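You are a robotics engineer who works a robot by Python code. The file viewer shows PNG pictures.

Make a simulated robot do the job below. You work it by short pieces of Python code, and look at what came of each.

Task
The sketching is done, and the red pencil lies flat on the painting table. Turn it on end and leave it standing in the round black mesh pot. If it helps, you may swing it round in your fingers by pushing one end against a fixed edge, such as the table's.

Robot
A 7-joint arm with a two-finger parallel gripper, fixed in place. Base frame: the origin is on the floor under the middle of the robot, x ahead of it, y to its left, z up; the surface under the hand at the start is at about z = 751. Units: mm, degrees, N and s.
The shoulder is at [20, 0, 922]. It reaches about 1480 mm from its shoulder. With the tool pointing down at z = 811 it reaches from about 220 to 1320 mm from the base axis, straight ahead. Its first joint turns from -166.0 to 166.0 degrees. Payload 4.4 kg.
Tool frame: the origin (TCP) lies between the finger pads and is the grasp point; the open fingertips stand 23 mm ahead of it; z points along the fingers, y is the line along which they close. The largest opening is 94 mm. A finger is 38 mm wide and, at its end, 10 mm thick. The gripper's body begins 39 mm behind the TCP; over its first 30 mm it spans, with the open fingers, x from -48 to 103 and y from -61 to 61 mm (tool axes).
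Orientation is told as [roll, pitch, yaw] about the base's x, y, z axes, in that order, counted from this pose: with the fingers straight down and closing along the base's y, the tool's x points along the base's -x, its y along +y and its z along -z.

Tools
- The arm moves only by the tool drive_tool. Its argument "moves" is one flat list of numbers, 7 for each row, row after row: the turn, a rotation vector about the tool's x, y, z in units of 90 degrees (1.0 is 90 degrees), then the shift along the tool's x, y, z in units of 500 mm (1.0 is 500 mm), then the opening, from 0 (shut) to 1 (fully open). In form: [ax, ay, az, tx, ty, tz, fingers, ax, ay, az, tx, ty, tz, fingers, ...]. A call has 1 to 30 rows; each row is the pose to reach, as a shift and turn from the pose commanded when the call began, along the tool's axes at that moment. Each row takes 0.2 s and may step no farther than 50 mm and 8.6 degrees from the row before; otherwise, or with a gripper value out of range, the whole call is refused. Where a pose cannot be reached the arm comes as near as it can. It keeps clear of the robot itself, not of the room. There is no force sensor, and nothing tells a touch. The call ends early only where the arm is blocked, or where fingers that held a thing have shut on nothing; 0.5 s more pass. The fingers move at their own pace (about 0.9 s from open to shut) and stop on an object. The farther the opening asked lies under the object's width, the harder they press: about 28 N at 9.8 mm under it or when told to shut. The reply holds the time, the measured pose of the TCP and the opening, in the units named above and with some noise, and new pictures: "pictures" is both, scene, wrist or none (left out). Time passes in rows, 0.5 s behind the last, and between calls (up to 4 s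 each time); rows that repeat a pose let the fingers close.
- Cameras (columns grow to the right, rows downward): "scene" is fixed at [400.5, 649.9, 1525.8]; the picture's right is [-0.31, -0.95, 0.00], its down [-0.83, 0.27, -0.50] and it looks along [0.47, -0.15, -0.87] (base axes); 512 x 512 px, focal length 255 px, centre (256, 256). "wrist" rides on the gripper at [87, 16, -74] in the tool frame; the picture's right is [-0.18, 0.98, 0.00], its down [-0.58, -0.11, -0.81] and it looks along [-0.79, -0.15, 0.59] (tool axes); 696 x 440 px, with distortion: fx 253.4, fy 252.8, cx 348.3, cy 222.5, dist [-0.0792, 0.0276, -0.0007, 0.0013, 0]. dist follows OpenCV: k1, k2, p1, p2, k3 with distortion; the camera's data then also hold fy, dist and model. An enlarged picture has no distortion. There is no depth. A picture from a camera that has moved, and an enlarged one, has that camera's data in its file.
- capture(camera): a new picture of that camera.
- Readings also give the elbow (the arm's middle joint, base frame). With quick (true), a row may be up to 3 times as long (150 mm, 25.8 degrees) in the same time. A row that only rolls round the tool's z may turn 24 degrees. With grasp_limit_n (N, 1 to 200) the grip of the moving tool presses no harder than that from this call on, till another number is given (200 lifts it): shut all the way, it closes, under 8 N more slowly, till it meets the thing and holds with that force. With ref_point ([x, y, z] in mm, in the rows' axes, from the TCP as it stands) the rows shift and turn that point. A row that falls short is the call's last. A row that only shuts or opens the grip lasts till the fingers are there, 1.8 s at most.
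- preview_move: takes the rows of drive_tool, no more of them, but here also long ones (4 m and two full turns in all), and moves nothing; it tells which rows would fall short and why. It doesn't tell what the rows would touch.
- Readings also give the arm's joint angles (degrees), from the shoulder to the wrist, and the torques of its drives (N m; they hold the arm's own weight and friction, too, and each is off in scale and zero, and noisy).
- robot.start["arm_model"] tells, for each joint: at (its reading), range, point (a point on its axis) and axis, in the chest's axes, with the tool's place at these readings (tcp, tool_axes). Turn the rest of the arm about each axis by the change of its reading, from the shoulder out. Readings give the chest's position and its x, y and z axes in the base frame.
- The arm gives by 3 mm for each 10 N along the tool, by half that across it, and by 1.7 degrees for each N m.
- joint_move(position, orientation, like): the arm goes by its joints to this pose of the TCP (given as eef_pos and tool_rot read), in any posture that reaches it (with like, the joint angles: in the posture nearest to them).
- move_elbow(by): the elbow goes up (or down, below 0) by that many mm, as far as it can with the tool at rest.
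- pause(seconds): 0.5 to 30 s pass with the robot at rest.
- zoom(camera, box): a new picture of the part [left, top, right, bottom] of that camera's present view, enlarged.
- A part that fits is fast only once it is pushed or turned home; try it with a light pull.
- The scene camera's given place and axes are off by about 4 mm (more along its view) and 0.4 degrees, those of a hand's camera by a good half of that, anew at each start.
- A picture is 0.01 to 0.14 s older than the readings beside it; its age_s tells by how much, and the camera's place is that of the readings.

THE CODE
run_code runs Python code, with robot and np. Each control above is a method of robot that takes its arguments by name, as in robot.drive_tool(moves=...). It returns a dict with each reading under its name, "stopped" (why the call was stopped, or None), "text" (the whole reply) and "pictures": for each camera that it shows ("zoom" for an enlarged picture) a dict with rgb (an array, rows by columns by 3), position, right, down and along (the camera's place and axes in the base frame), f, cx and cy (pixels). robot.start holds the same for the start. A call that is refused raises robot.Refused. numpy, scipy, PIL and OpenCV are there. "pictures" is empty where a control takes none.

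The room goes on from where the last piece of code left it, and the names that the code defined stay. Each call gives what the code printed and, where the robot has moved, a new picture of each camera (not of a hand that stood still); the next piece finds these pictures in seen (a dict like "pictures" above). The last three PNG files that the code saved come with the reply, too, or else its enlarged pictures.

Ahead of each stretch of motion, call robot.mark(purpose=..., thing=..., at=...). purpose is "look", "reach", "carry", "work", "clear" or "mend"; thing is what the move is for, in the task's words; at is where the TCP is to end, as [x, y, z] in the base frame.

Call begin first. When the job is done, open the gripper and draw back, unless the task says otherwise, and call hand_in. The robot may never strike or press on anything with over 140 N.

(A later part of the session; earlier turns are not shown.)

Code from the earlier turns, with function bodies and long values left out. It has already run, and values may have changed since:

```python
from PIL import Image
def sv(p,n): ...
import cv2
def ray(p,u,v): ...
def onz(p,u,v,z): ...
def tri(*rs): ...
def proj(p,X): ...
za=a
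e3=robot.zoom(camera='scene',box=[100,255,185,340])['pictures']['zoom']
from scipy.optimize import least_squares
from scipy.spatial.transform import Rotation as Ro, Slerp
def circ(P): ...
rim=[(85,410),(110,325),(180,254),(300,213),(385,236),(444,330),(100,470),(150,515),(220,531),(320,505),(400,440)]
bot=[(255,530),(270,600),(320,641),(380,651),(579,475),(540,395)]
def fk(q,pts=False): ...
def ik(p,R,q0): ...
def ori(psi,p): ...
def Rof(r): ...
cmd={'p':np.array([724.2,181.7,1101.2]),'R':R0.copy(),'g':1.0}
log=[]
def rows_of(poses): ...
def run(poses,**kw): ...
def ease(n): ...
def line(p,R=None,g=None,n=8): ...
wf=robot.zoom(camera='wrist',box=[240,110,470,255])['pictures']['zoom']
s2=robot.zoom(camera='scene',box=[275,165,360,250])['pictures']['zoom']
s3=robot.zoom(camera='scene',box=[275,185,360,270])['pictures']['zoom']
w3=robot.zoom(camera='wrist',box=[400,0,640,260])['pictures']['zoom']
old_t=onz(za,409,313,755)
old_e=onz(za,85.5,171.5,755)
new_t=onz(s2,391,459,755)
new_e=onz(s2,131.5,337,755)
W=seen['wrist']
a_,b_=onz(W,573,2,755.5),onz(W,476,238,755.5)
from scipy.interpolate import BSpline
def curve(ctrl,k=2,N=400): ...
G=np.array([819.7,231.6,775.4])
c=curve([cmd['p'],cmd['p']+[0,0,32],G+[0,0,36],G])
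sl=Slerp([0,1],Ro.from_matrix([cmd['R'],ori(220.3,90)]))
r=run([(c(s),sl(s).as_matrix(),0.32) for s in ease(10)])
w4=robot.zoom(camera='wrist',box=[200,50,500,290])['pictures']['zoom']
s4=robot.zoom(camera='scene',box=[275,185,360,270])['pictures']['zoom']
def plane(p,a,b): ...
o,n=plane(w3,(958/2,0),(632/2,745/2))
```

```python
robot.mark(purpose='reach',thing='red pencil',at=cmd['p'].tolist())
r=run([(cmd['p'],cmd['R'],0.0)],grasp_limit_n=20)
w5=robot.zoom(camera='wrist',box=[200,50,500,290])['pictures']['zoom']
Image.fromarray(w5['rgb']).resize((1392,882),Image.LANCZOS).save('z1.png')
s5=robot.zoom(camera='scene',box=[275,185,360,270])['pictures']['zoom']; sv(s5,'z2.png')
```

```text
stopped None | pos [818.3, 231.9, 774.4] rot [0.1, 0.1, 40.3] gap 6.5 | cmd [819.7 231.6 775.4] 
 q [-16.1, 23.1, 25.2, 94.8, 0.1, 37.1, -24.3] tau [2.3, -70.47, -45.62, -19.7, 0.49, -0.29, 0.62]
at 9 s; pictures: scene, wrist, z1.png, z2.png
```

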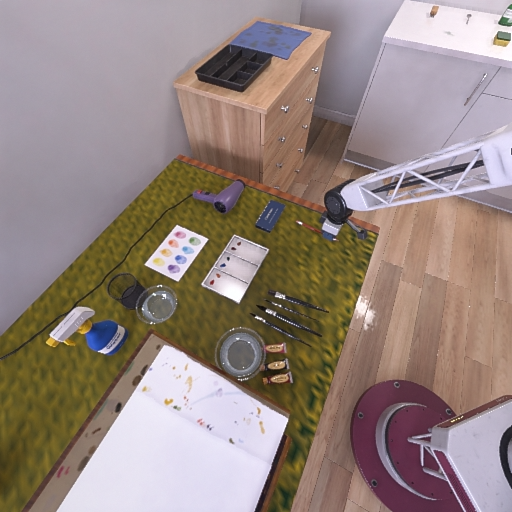

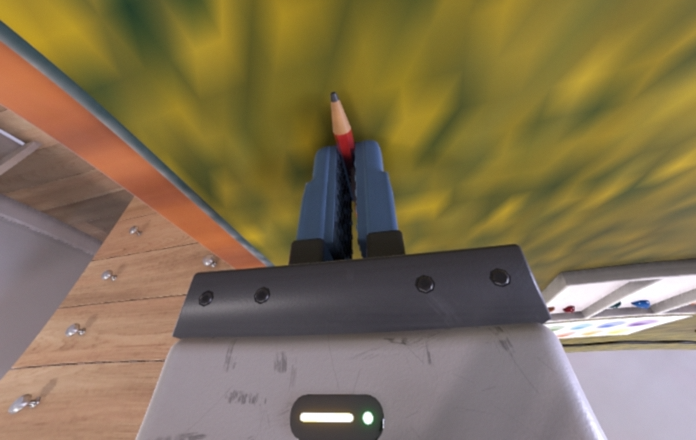

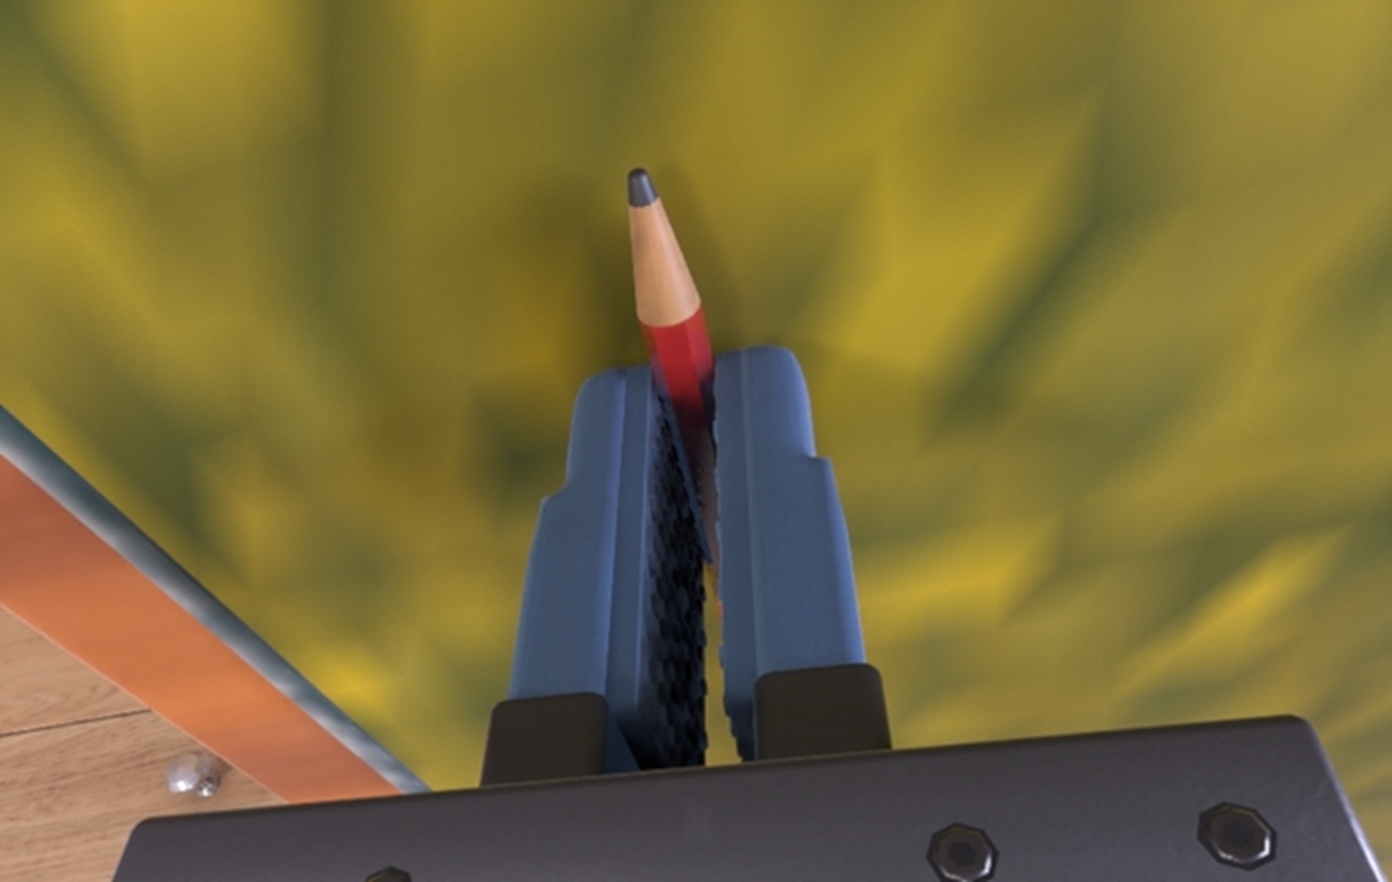

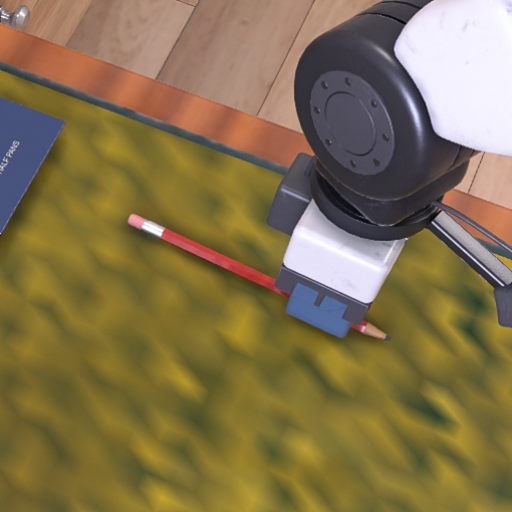

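```python
ER=np.array([-129,0,19.5]);TIP=np.array([46,0,19.5])
POT=np.array([798,924.5]);PSI=125;u=np.array([np.cos(np.radians(PSI)),np.sin(np.radians(PSI))])
Rf=ori(PSI,20)
Pabove=np.r_[POT+8*u,872]-Rf@ER
Pend=np.r_[POT-1*u,756]-Rf@ER
p0=cmd['p']
c=curve([p0,p0+[0,0,130],[815,520,1020],Pabove+[8,-60,35],Pabove],k=3)
sl=Slerp([0,1],Ro.from_matrix([cmd['R'],Rf]))
def ss(x): x=np.clip(x,0,1);return x*x*(3-2*x)
n=30;t=np.arange(n)+.5;v=np.minimum(1,np.minimum(t/7,(n-t)/7));S_=np.cumsum(v)/v.sum()
poses=[(c(s),sl(ss((s-0.03)/0.95)).as_matrix(),0.0) for s in S_]
q=r['joint angles'];pp,RR=cmd['p'],cmd['R']
for p,R,g in poses:
    q,e=ik(p,R,q);print(p,'er',p+R@ER,round(np.linalg.norm(p-pp),1),round(np.degrees(Ro.from_matrix(RR.T@R).magnitude()),1),q,round(e,1));pp,RR=p,R
print(robot.preview_move(moves=rows_of(poses))['text']);print(Pabove,Pend)
```

```text
[819.7 231.6 778. ] er [918.1 315.1 758.5] 2.6 0.0 [-16.1  23.   25.1  94.7  -0.   37.1 -24.2] 0.0
[819.7 231.9 785.7] er [918.1 315.3 766.2] 7.7 0.0 [-16.1  22.6  24.9  94.8  -0.   37.6 -24.2] 0.0
[819.7 233.2 798.5] er [918.1 316.6 779. ] 12.9 0.0 [-16.2  22.   24.5  95.   -0.   38.5 -24.1] 0.0
[819.6 236.8 816.2] er [918.1 320.  796.5] 18.0 0.1 [-16.4  21.3  23.9  95.    0.1  39.9 -23.8] 0.0
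[819.5 244.5 838. ] er [918.5 327.  817.6] 23.2 0.7 [-16.9  20.5  23.1  94.9   0.4  42.  -23.1] 0.0
[819.2 258.5 862.6] er [919.4 339.  840.6] 28.3 1.5 [-17.7  20.   22.1  94.3   1.   45.  -21.6] 0.0
[818.7 280.1 888. ] er [920.9 357.2 863.1] 33.4 2.8 [-18.9  20.   20.9  93.3   2.2  49.  -19.1] 0.0
[817.9 307.9 911. ] er [922.7 379.9 881.6] 36.0 4.0 [-20.4  20.5  19.6  91.7   4.   53.6 -15.8] 0.0
[817.1 338.5 930. ] er [924.2 404.2 894.9] 36.0 4.9 [-21.9  21.6  18.3  89.8   6.4  58.4 -12. ] 0.0
[816.1 370.9 945.8] er [925.  429.1 903.9] 36.0 5.7 [-23.3  23.   17.   87.7   9.2  63.3  -7.6] 0.0
[814.9 404.4 959. ] er [924.8 454.2 909.3] 36.0 6.4 [-24.6  24.7  15.9  85.5  12.7  68.   -2.8] 0.0
[813.6 438.6 970.3] er [923.  479.4 912. ] 36.1 6.9 [-25.8  26.5  14.8  83.2  16.6  72.5   2.4] 0.0
[812.2 473.3 979.9] er [919.5 504.8 912.7] 36.1 7.3 [-27.   28.5  13.7  81.   21.   76.5   8. ] 0.0
[810.6 508.4 988.3] er [914.  530.5 911.8] 36.1 7.6 [-28.1  30.4  12.8  78.8  25.9  79.9  13.9] 0.0
[808.9 543.6 995.6] er [906.6 556.9 910.1] 36.1 7.7 [-29.1  32.3  12.   76.8  31.1  82.5  20. ] 0.0
[ 807.1  579.1 1002. ] er [897.3 584.2 907.9] 36.1 7.7 [-30.1  34.1  11.2  75.   36.5  84.4  26.2] 0.0
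[ 805.1  614.6 1007.7] er [886.6 612.6 905.8] 36.1 7.6 [-31.2  35.8  10.5  73.4  42.1  85.5  32.4] 0.0
[ 803.   650.3 1012.5] er [874.7 642.3 903.8] 36.1 7.4 [-32.3  37.4  10.   71.9  47.6  85.8  38.4] 0.0
[ 800.7  686.  1016.5] er [862.2 673.3 902.1] 36.1 7.0 [-33.5  38.9   9.4  70.4  53.   85.4  44.1] 0.0
[ 798.3  721.9 1019.6] er [849.6 705.7 900.8] 36.1 6.5 [-34.7  40.4   8.9  69.1  57.9  84.4  49.4] 0.0
[ 795.8  757.8 1021.8] er [837.3 739.2 899.5] 36.1 5.9 [-36.   41.9   8.4  67.6  62.5  82.9  54.2] 0.0
[ 793.2  793.7 1022.9] er [825.9 773.7 898.2] 36.1 5.1 [-37.4  43.5   7.9  65.9  66.4  81.2  58.5] 0.0
[ 790.4  829.7 1022.6] er [815.8 808.9 896.3] 36.1 4.2 [-38.8  45.2   7.3  64.1  69.6  79.4  62.2] 0.0
[ 787.6  863.  1020.8] er [807.7 841.9 893.7] 33.5 3.0 [-40.1  47.1   6.7  62.   71.9  77.8  65.2] 0.0
[ 785.1  891.  1017.7] er [802.  869.9 890.1] 28.3 1.8 [-41.3  48.9   6.1  59.9  73.3  76.6  67.4] 0.0
[ 782.9  913.7 1013.6] er [798.3 892.6 885.8] 23.2 0.9 [-42.2  50.5   5.6  58.1  74.   75.8  68.9] 0.0
[ 781.1  931.1 1009. ] er [796.  909.9 881.1] 18.0 0.3 [-42.8  51.9   5.2  56.5  74.2  75.3  69.9] 0.0
[ 779.8  943.  1004.5] er [794.6 921.9 876.6] 12.9 0.0 [-43.3  53.    4.9  55.3  74.3  75.   70.4] 0.0
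[ 778.9  950.  1001.1] er [793.7 928.8 873.2] 7.7 0.0 [-43.6  53.6   4.7  54.6  74.3  74.8  70.7] 0.0
[778.6 952.2 999.9] er [793.4 931.1 872. ] 2.6 0.0 [-43.7  53.8   4.7  54.4  74.3  74.7  70.8] 0.0
every row is in reach
[778.6 952.2 999.9] [783.8 944.8 883.9]
at 9 s; pictures: scene, wrist
```

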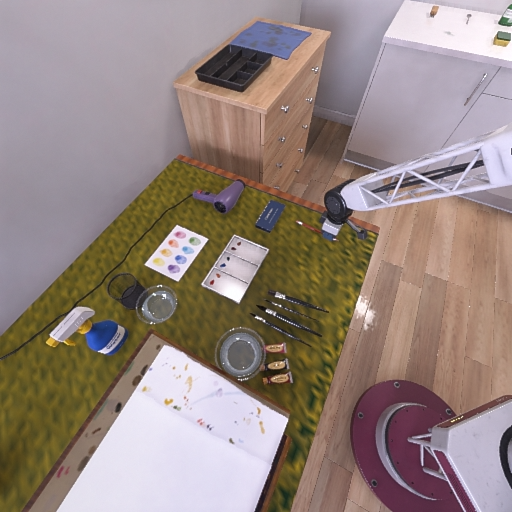

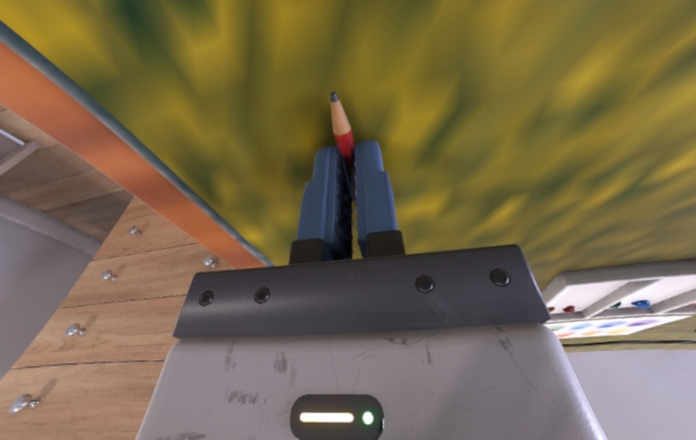

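```python
robot.mark(purpose='carry',thing='red pencil',at=Pend.round(1).tolist())
r=run(poses)
s6=robot.zoom(camera='scene',box=[30,200,190,360])['pictures']['zoom']
im=cv2.resize(s6['rgb'],None,fx=2,fy=2,interpolation=cv2.INTER_LANCZOS4)
p=np.array(r['eef_pos']);R=Rof(r)
uv=proj(s6,[p+R@ER,p+R@TIP])*2;print(uv)
for a_,b_ in uv: cv2.circle(im,(int(a_),int(b_)),4,(0,255,255),1)
Image.fromarray(im).save('z1.png')
w6=robot.zoom(camera='wrist',box=[200,50,500,290])['pictures']['zoom']
Image.fromarray(w6['rgb']).resize((1392,882),Image.LANCZOS).save('z2.png')
```

```text
stopped None | pos [778.0, 951.4, 1000.2] rot [-0.2, 70.2, -55.2] gap 6.4 | cmd [778.6 952.2 999.9] 
 q [-43.7, 53.0, 6.6, 53.1, 74.4, 74.9, 71.0] tau [2.33, -103.1, -56.44, -27.21, 1.51, -0.17, 0.58]
[[553.6 534.5]
 [172.2 465.2]]
at 15 s; pictures: scene, wrist, z1.png, z2.png
```

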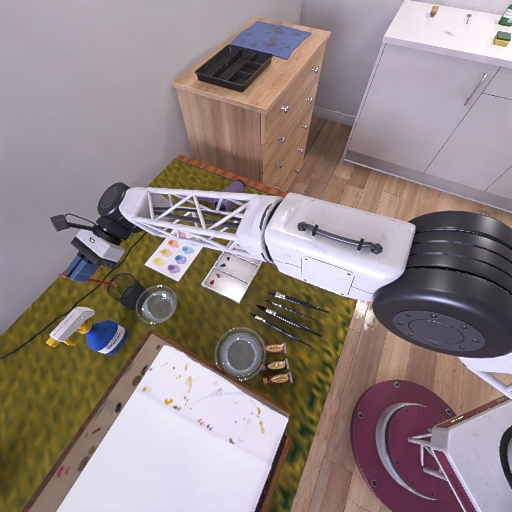

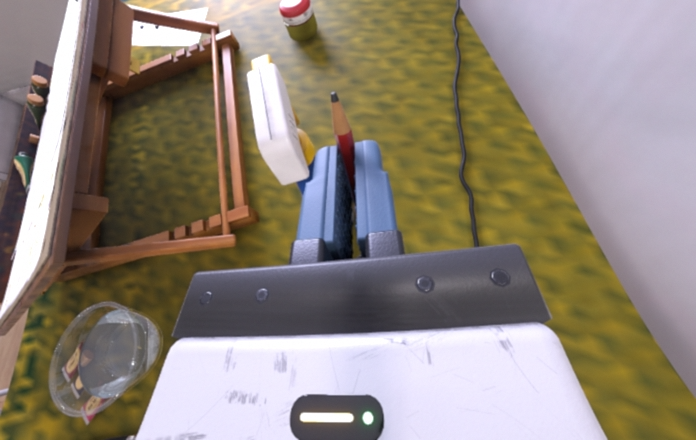

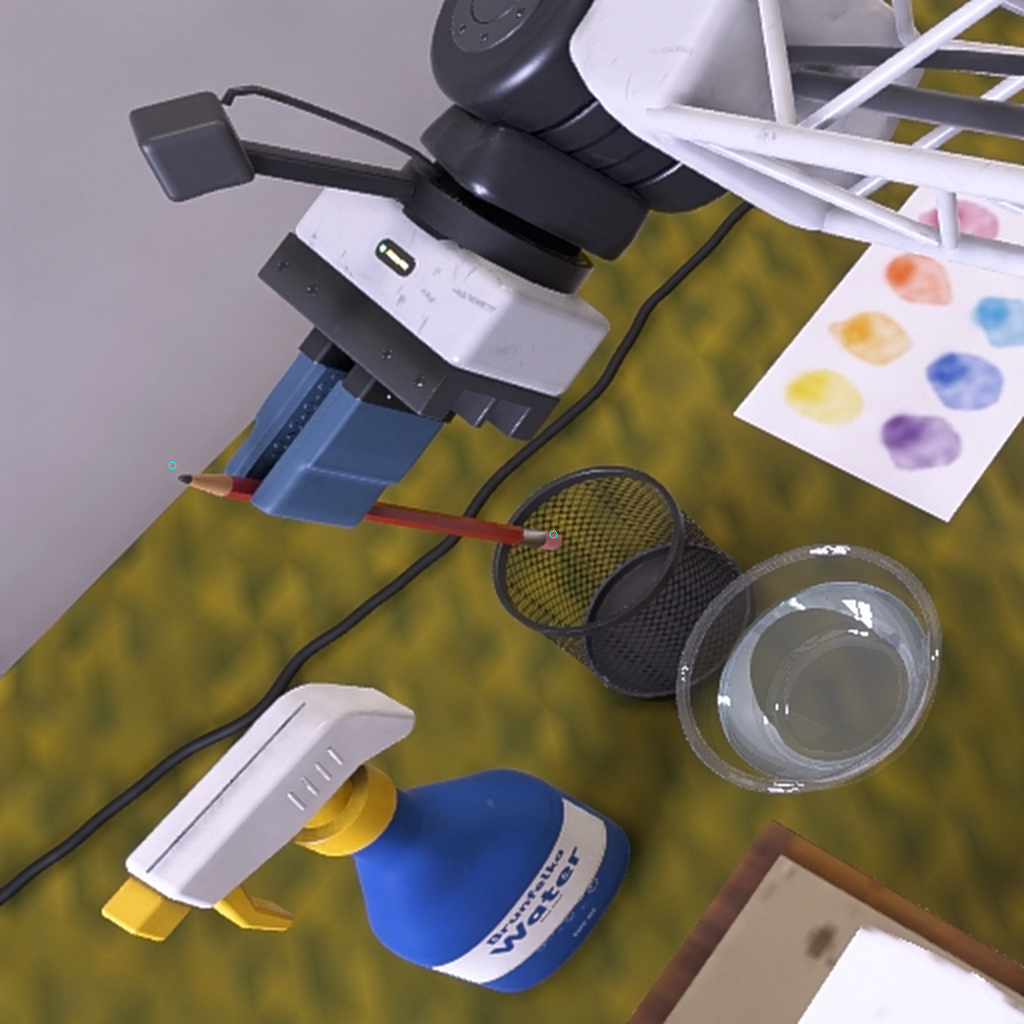

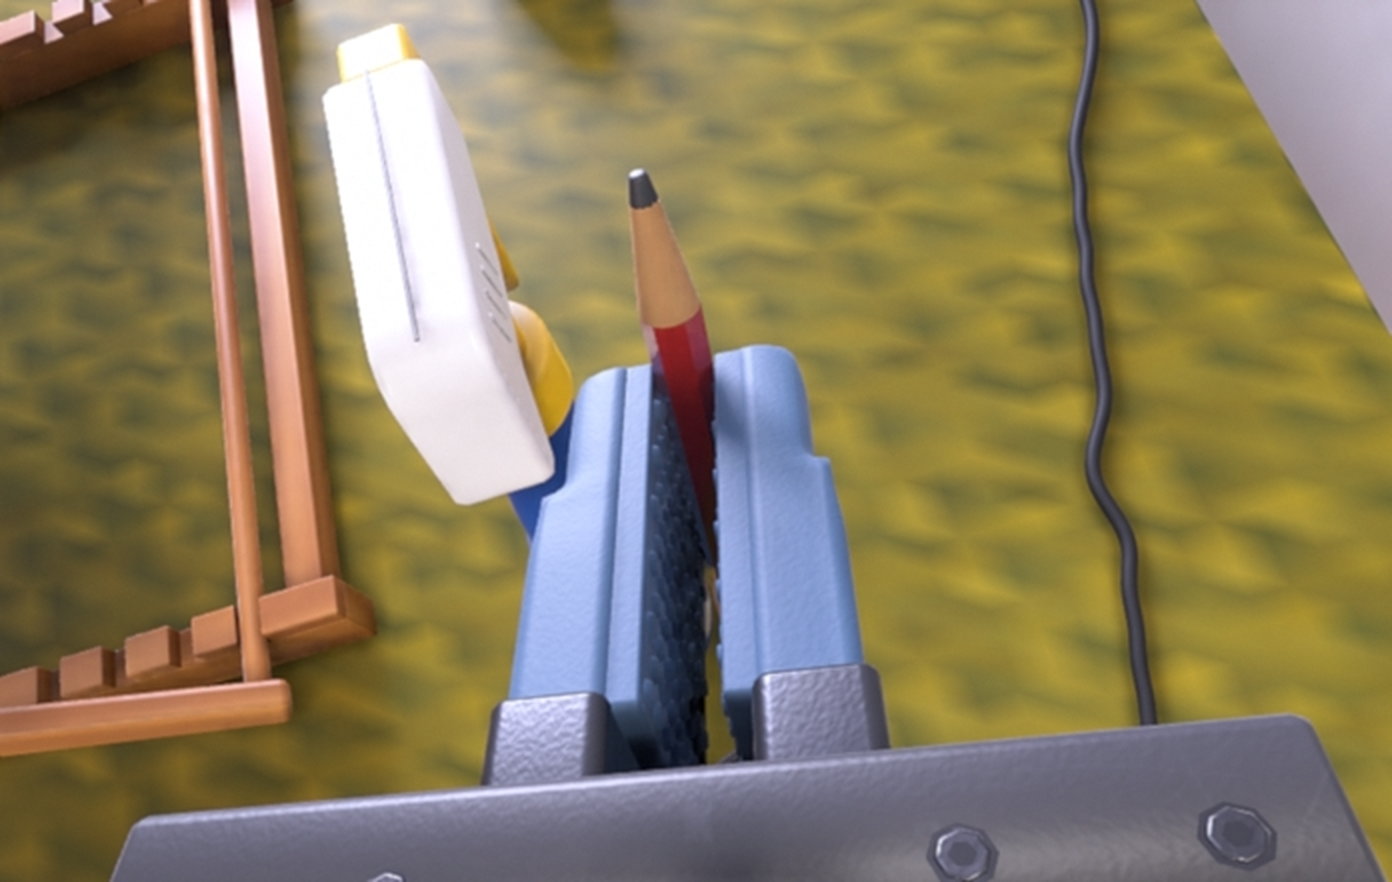

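```python
W6=seen['wrist']
s7=robot.zoom(camera='scene',box=[55,240,140,325])['pictures']['zoom']
Image.fromarray(s7['rgb']).resize((1024,1024),Image.LANCZOS).save('z1.png')
rg=log[-2];pg=np.array(rg['eef_pos']);Rg=Rof(rg)
obs=[(s6,(179/2,478/2),p+R@TIP),(s6,(558/2,542/2),p+R@ER),(s5,(391,339),pg+Rg@TIP),(s5,(129.5,218.5),pg+Rg@ER),
     (za,(409,313),np.array([880.7,185,755])),(za,(87,172),np.array([1013.5,300,755]))]
def adj(pic,x):
    Q=Ro.from_rotvec(np.radians(x[3:])).as_matrix();d=dict(pic)
    d['position']=pic['position']+x[:3]
    for k in('right','down','along'): d[k]=Q@pic[k]
    return d
def res(x):
    o=[]
    for pic,uv,X in obs:
        a,d=ray(adj(pic,x),*uv);o+=list(np.cross(X-a,d)/1.0)
    return np.r_[o,x[:3]/4,x[3:]/0.35]
sol=least_squares(res,np.zeros(6));xs=sol.x;print(np.round(xs,2).tolist(),sol.fun)
E3=adj(e3,xs)
for z in (838,843,848): print('rim',z,circ([onz(E3,a/2,b/2,z) for a,b in rim]))
for z in (753,): print('bot',z,circ([onz(E3,a/2,b/2,z) for a,b in bot]))
S6=adj(s6,xs)
print('spray head rear',tri(ray(S6,412/2,716/2),ray(w6,462/2,502/2)),tri(ray(S6,378/2,689/2),ray(w6,552/2,470/2)))
print('seam',tri(ray(S6,305/2,703/2),ray(w6,416/2,341/2)))
print('easel corner',tri(ray(S6,778/2,822/2),ray(W6,2,334)))
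o,d=ray(S6,778/2,822/2)
for z in (850,900,950,1000,1050,1100): X=o+d*(z-o[2])/d[2];print(X,proj(W6,X),'dist to arm plane',(X[:2]-[20,0])@[-np.sin(np.radians(43.5)),np.cos(np.radians(43.5))])
q,e=ik(Pend,Rf,r['joint angles']);print(q,e,fk(q,True)[2])
print('tip end',Pend+Rf@TIP,'cam',Pend+Rf@[103,16,-50])
```

```text
[-2.06, -0.12, 6.82, 0.08, 0.02, -0.44] [ 0.1  0.2  0.2 -0.7  0.2 -0.3  0.2 -0.1  0.1  0.7 -0.3  0.6  0.2 -0.1
  0.2 -0.6  0.2 -0.5 -0.5 -0.   1.7  0.2  0.1 -1.2]
rim 838 (array([805.5, 931.1,  42. ]), np.float64(0.8223612314408939))
rim 843 (array([802.6, 929. ,  41.7]), np.float64(0.8164417454719342))
rim 848 (array([799.6, 927. ,  41.4]), np.float64(0.8105222596200434))
bot 753 (array([802.2, 929.5,  41.6]), np.float64(1.0812679783905494))
spray head rear (array([698.3, 956.7, 936.9]), [np.float64(1.4084677193298627), np.float64(1.4084677193296384)]) (array([713.3, 971. , 936.3]), [np.float64(0.4646237899046542), np.float64(0.46462378990469255)])
seam (array([695.9, 973. , 974.5]), [np.float64(1.2354392475384293), np.float64(1.2354392475384086)])
easel corner (array([610.8, 800.2, 986.3]), [np.float64(22.35403815409403), np.float64(22.354038154094066)])
[646.8 859.9 850. ] [[234.4 266.9]] dist to arm plane 192.33387638656927
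[628.6 844.6 900. ] [[182.3 265. ]] dist to arm plane 193.68838521217825
[610.4 829.2 950. ] [[108.9 262.3]] dist to arm plane 195.0428940377873
[ 592.2  813.8 1000. ] [[-20.1 260.1]] dist to arm plane 196.39740286339637
[ 574.   798.4 1050. ] [[-615.6  274.5]] dist to arm plane 197.75191168900534
[ 555.8  783.  1100. ] [[-17273.2    528.2]] dist to arm plane 199.10642051461434
[-43.2  56.5   9.1  53.4  75.9  73.5  64.5] 0.00012624120775139923 [[  20.2    0.7  701. ]
 [  20.2    0.7  922.9]
 [ 225.5  193.7 1109.6]
 [ 464.5  418.5 1204.5]
 [ 609.   554.4 1150.4]
 [ 879.2  808.6  944.4]
 [ 841.5  862.5  920.5]]
tip end [764.2 972.7 920.4] cam [803.6 944.4 997.8]
at 15 s; pictures: z1.png
```

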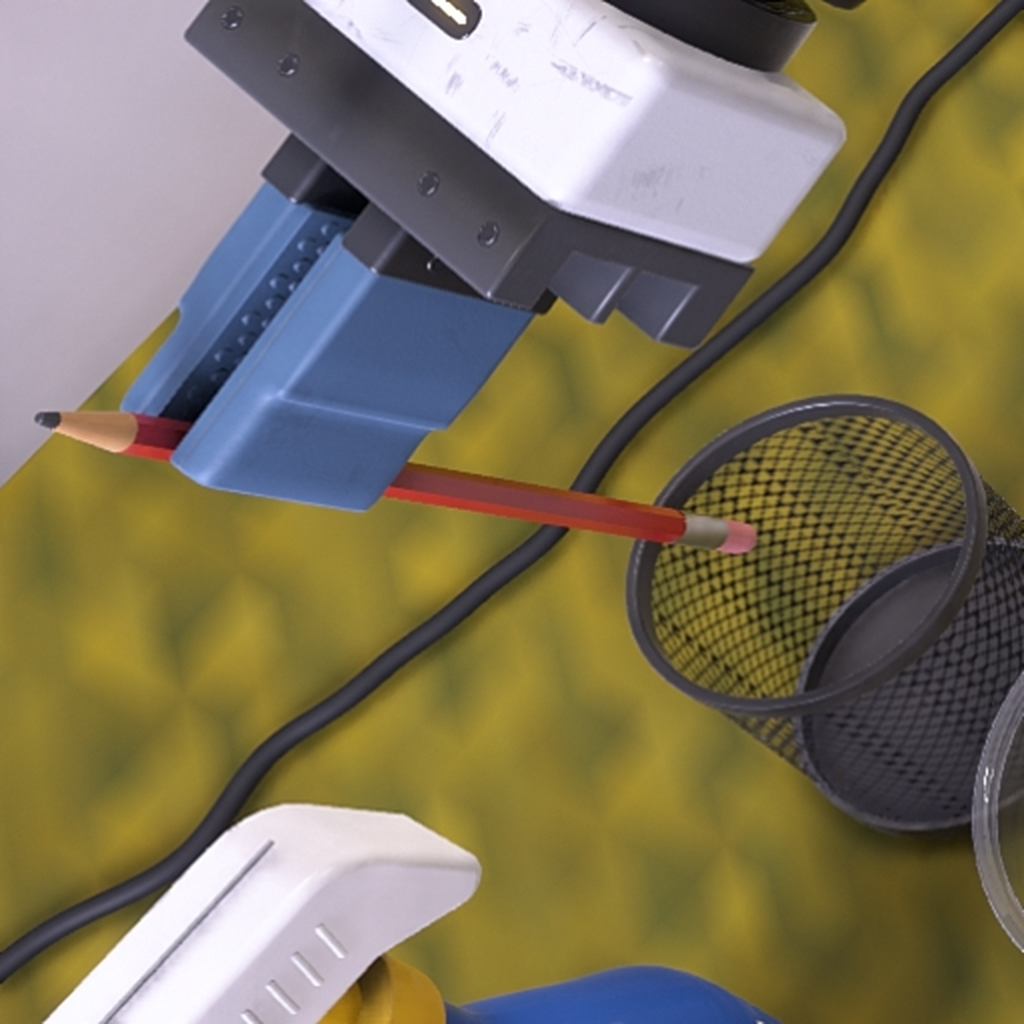

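```python
POT=np.array([802.3,929.3])
Pend=np.r_[POT-1.5*u,755.5]-Rf@ER+[0.6,0.7,0]
robot.mark(purpose='carry',thing='red pencil',at=Pend.round(1).tolist())
r=run(line(Pend,n=10))
s8=robot.zoom(camera='scene',box=[75,240,160,325])['pictures']['zoom']
im=cv2.resize(s8['rgb'],None,fx=2,fy=2,interpolation=cv2.INTER_LANCZOS4)
p=np.array(r['eef_pos']);R=Rof(r);S8=adj(s8,xs)
er=p+R@ER;tp=p+R@TIP;atrim=er+(tp-er)*(843-er[2])/(tp[2]-er[2]);print(er,atrim,np.linalg.norm(atrim[:2]-POT))
th=np.radians(np.arange(0,360,30))
pts=[er,tp,atrim]+[np.r_[POT+41.7*np.array([np.cos(a),np.sin(a)]),843] for a in th]
for a_,b_ in proj(S8,pts)*2: cv2.circle(im,(int(a_),int(b_)),3,(0,255,255),1)
Image.fromarray(im).save('z1.png')
w8=robot.zoom(camera='wrist',box=[200,50,500,290])['pictures']['zoom']
im=cv2.resize(w8['rgb'],None,fx=2,fy=2,interpolation=cv2.INTER_LANCZOS4)
for a_,b_ in proj(w8,pts)*2: cv2.circle(im,(int(a_),int(b_)),3,(0,255,255),1)
Image.fromarray(im).save('z2.png')
```

```text
stopped None | pos [788.1, 949.7, 886.8] rot [-0.3, 70.3, -55.2] gap 6.4 | cmd [789.  949.9 883.4] 
 q [-43.2, 57.2, 8.8, 52.1, 75.8, 73.9, 65.4] tau [2.25, -97.48, -51.88, -24.21, 0.7, -0.48, 0.52]
[802.4 929.  758.8] [785.1 953.8 843. ] 29.885140874098308
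at 18 s; pictures: scene, wrist, z1.png, z2.png
```

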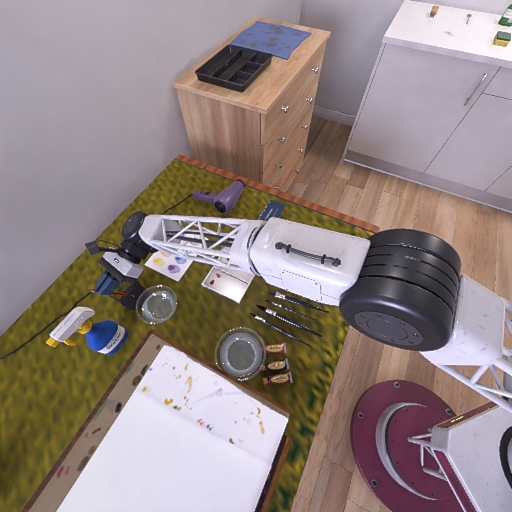

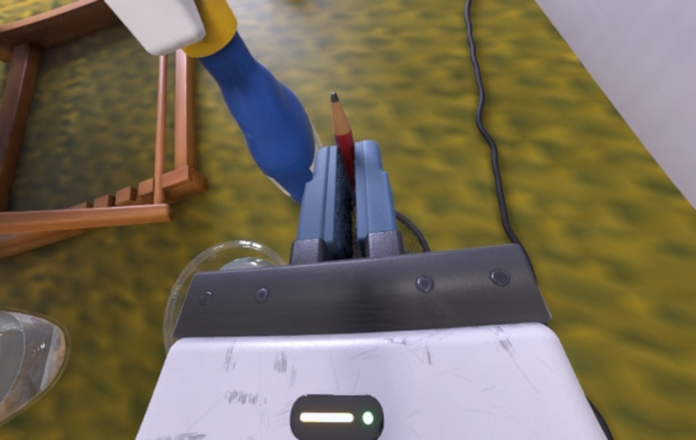

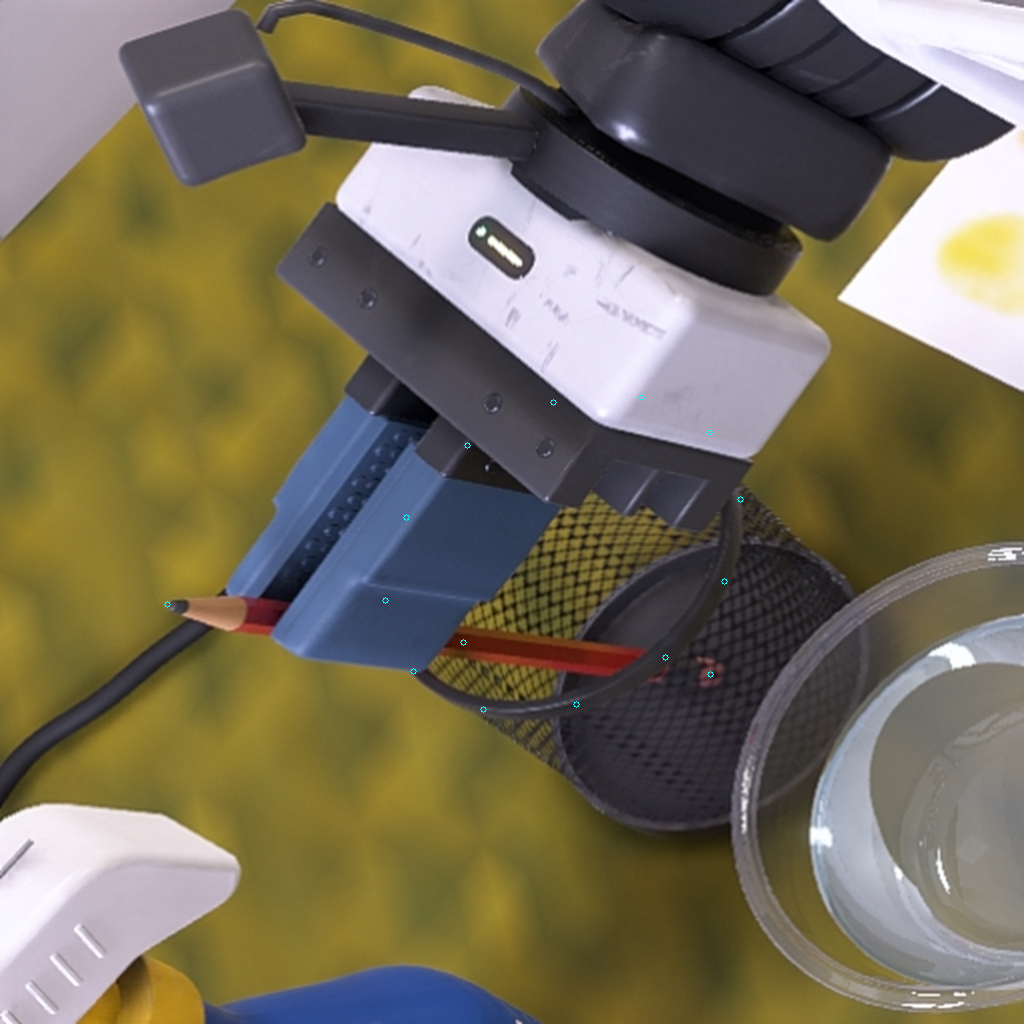

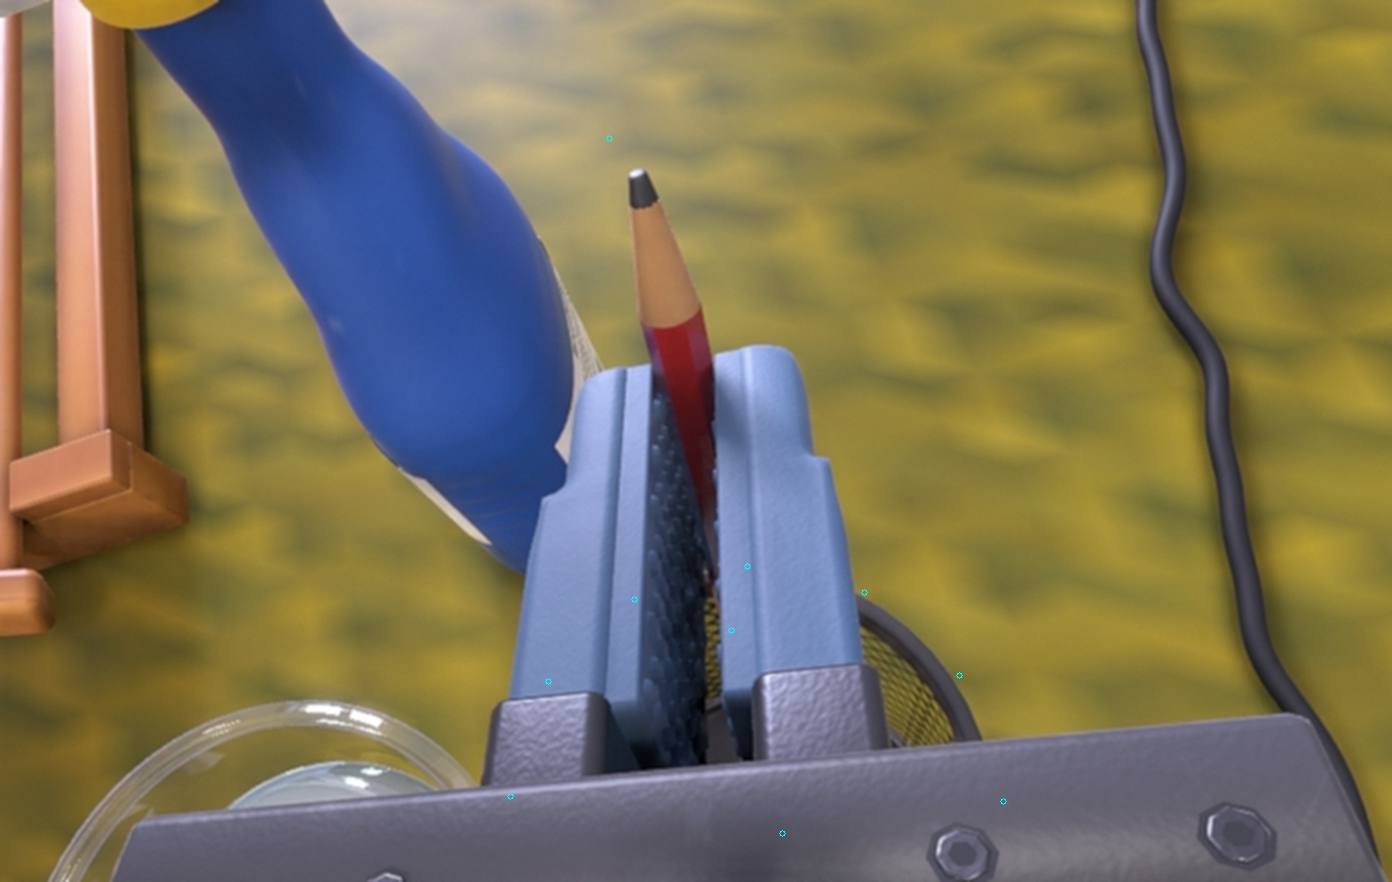

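```python
Pback=cmd['p']+np.r_[-85*u,100]
robot.mark(purpose='clear',thing='red pencil',at=Pback.round(1).tolist())
p1=cmd['p']+[0,0,2.7]
r=run([(p1,cmd['R'],0.0),(p1,cmd['R'],0.3)])
s9=robot.zoom(camera='scene',box=[75,240,160,325])['pictures']['zoom']
Image.fromarray(s9['rgb']).resize((1024,1024),Image.LANCZOS).save('z1.png')
```

```text
stopped None | pos [786.5, 949.8, 886.6] rot [0.6, 69.9, -54.4] gap 28.4 | cmd [789.  949.9 886.1] 
 q [-43.3, 57.1, 8.9, 52.2, 75.6, 73.6, 65.2] tau [2.47, -105.94, -57.72, -26.81, 1.47, 0.01, 0.54]
at 19 s; pictures: scene, wrist, z1.png
```

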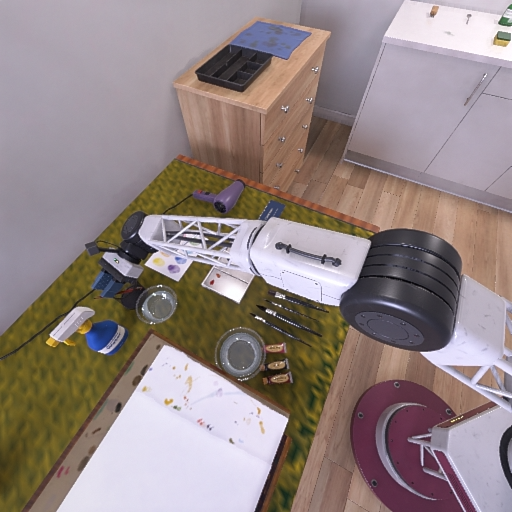

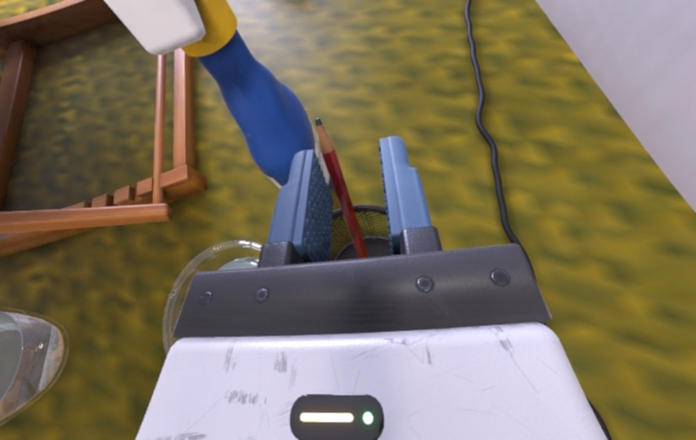

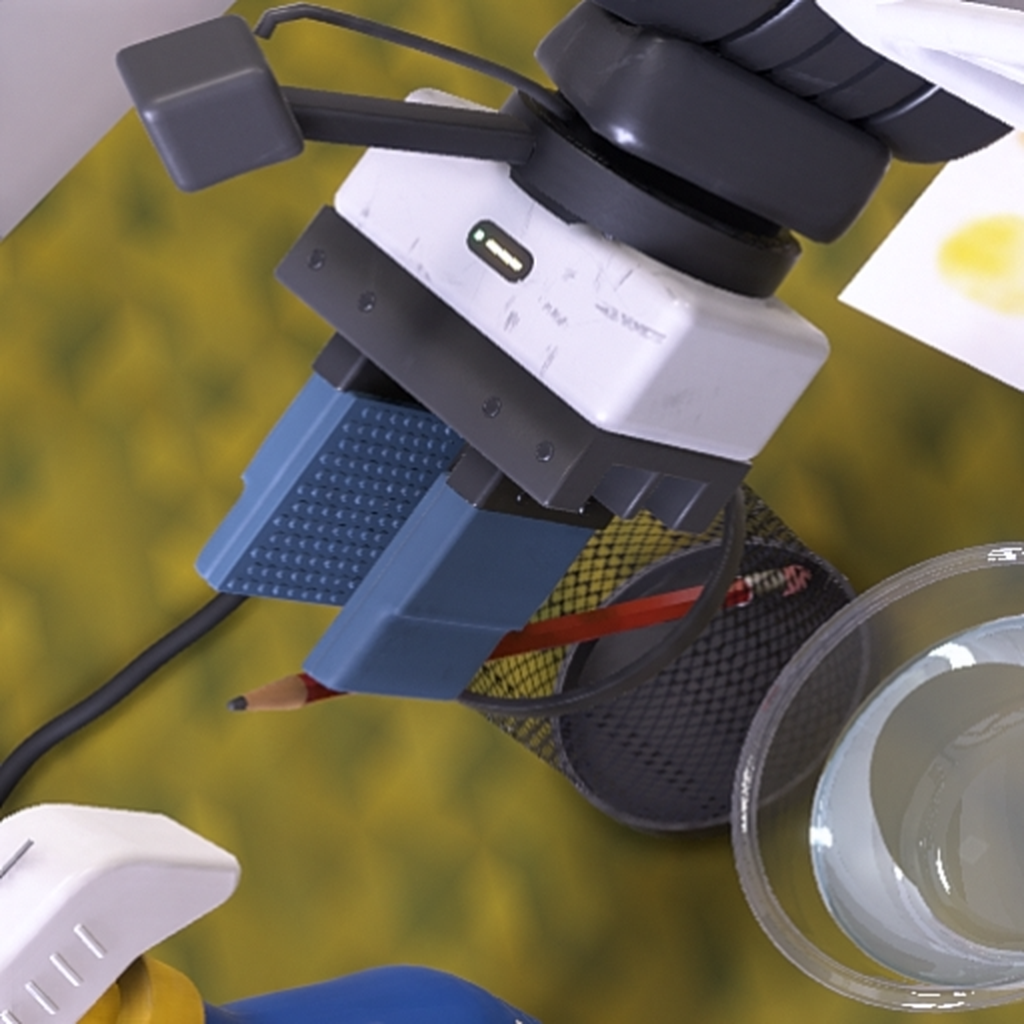

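```python
robot.mark(purpose='clear',thing='red pencil',at=Pback.round(1).tolist())
r=run(line(Pback,g=1.0,n=8))
s10=robot.zoom(camera='scene',box=[80,245,165,330])['pictures']['zoom']
Image.fromarray(s10['rgb']).resize((1024,1024),Image.LANCZOS).save('z1.png')
w10=robot.zoom(camera='wrist',box=[250,120,450,280])['pictures']['zoom']
Image.fromarray(w10['rgb']).resize((1392,882),Image.LANCZOS).save('z2.png')
```

```text
stopped None | pos [838.1, 879.1, 982.2] rot [0.8, 70.0, -54.2] gap 93.8 | cmd [837.7 880.3 983.4] 
 q [-39.2, 52.6, 7.8, 53.7, 73.2, 78.2, 68.2] tau [1.4, -104.43, -56.89, -27.27, 1.53, -0.06, 0.58]
at 21 s; pictures: scene, wrist, z1.png, z2.png
```

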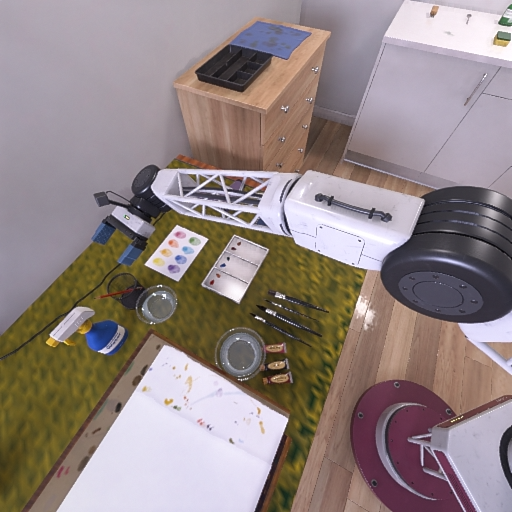

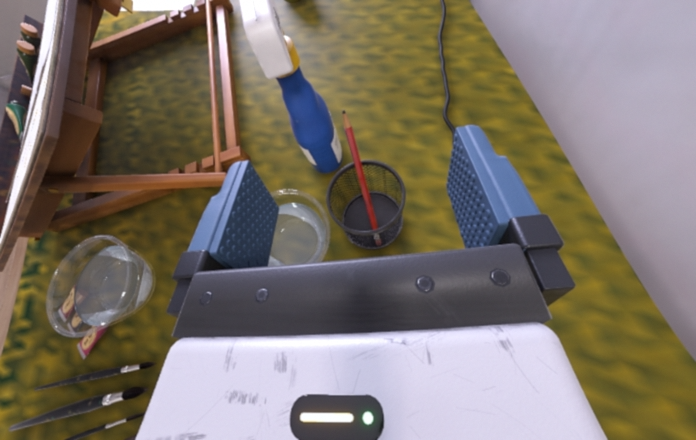

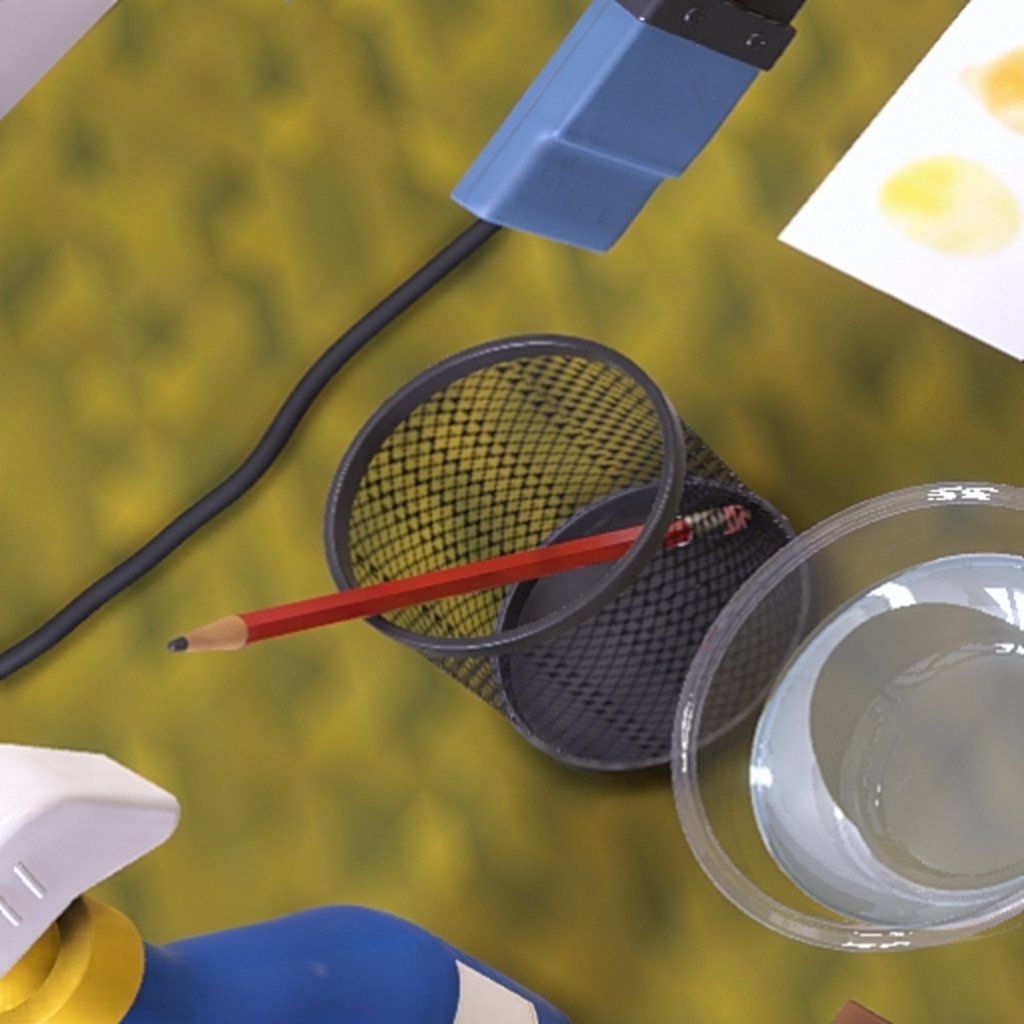

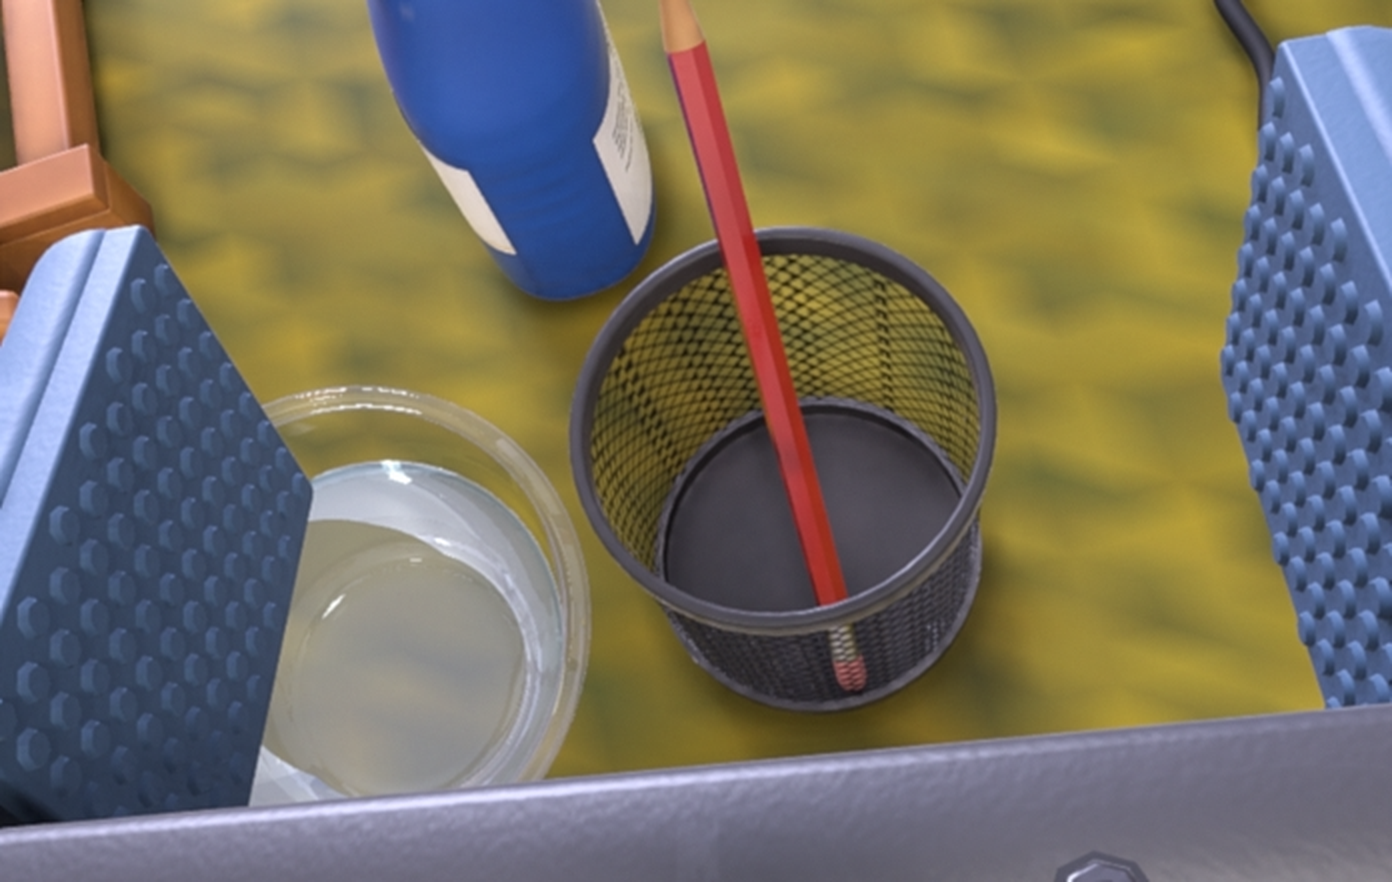

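```python
S10=adj(s10,xs);Wn=seen['wrist']
t,_=tri(ray(S10,168/2,647/2),ray(Wn,343.5,109));e,_=tri(ray(S10,747/2,516/2),ray(w10,852/2,686/2))
print(t,e,np.linalg.norm(t-e),np.degrees(np.arccos((t-e)[2]/np.linalg.norm(t-e))))
p=np.array(r['eef_pos']);d=(t-e)/np.linalg.norm(t-e);print('hand to pencil',np.linalg.norm(np.cross(p-e,d)))
A=robot.start['pictures']['scene']['rgb'].astype(int);B=seen['scene']['rgb'].astype(int)
Image.fromarray(np.clip(np.abs(A-B)*3,0,255).astype('uint8')).resize((1024,1024)).save('z1.png')
```

```text
[754.4 978.1 898.9] [825.8 902.4 753.6] 178.65913698971653 35.615838353378024
hand to pencil 153.92914797130604
at 21 s; pictures: z1.png
```

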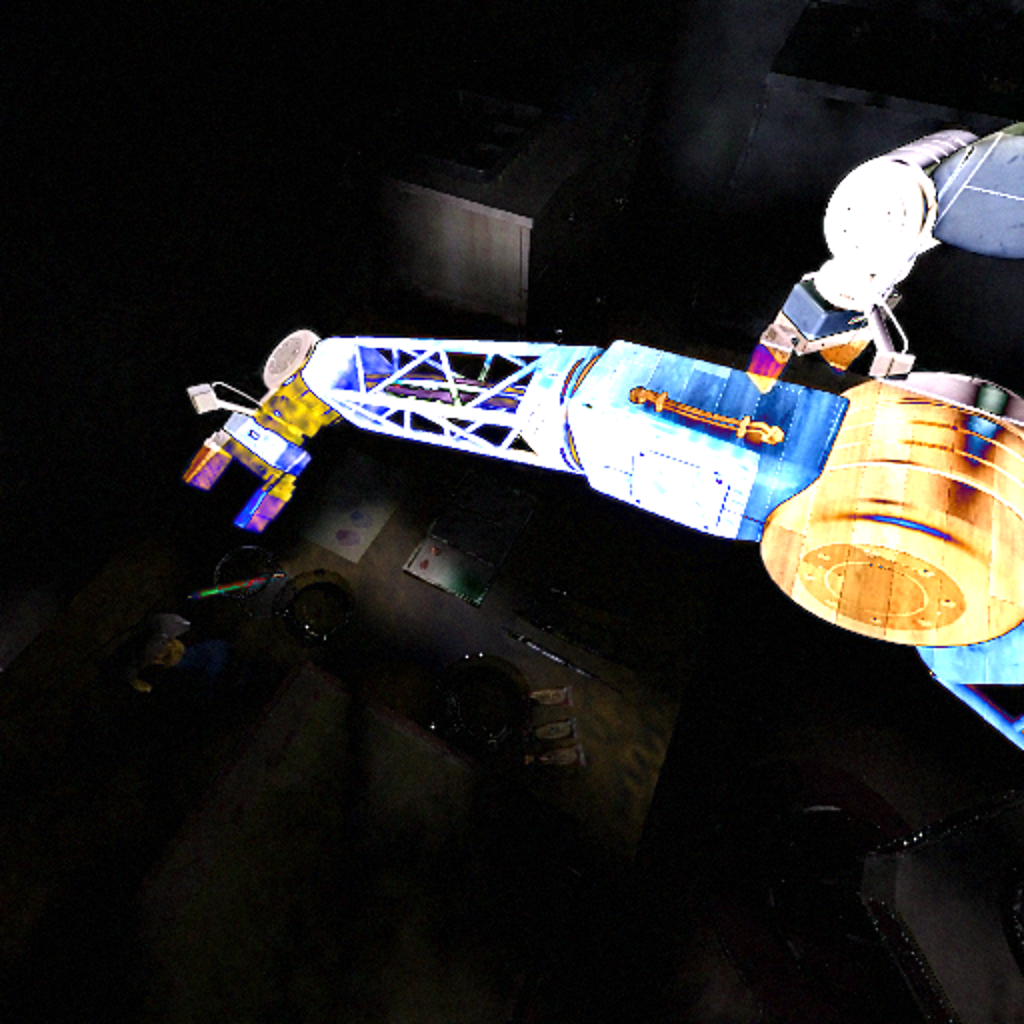

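Request:
hand_in()

```text
Handed in.
```

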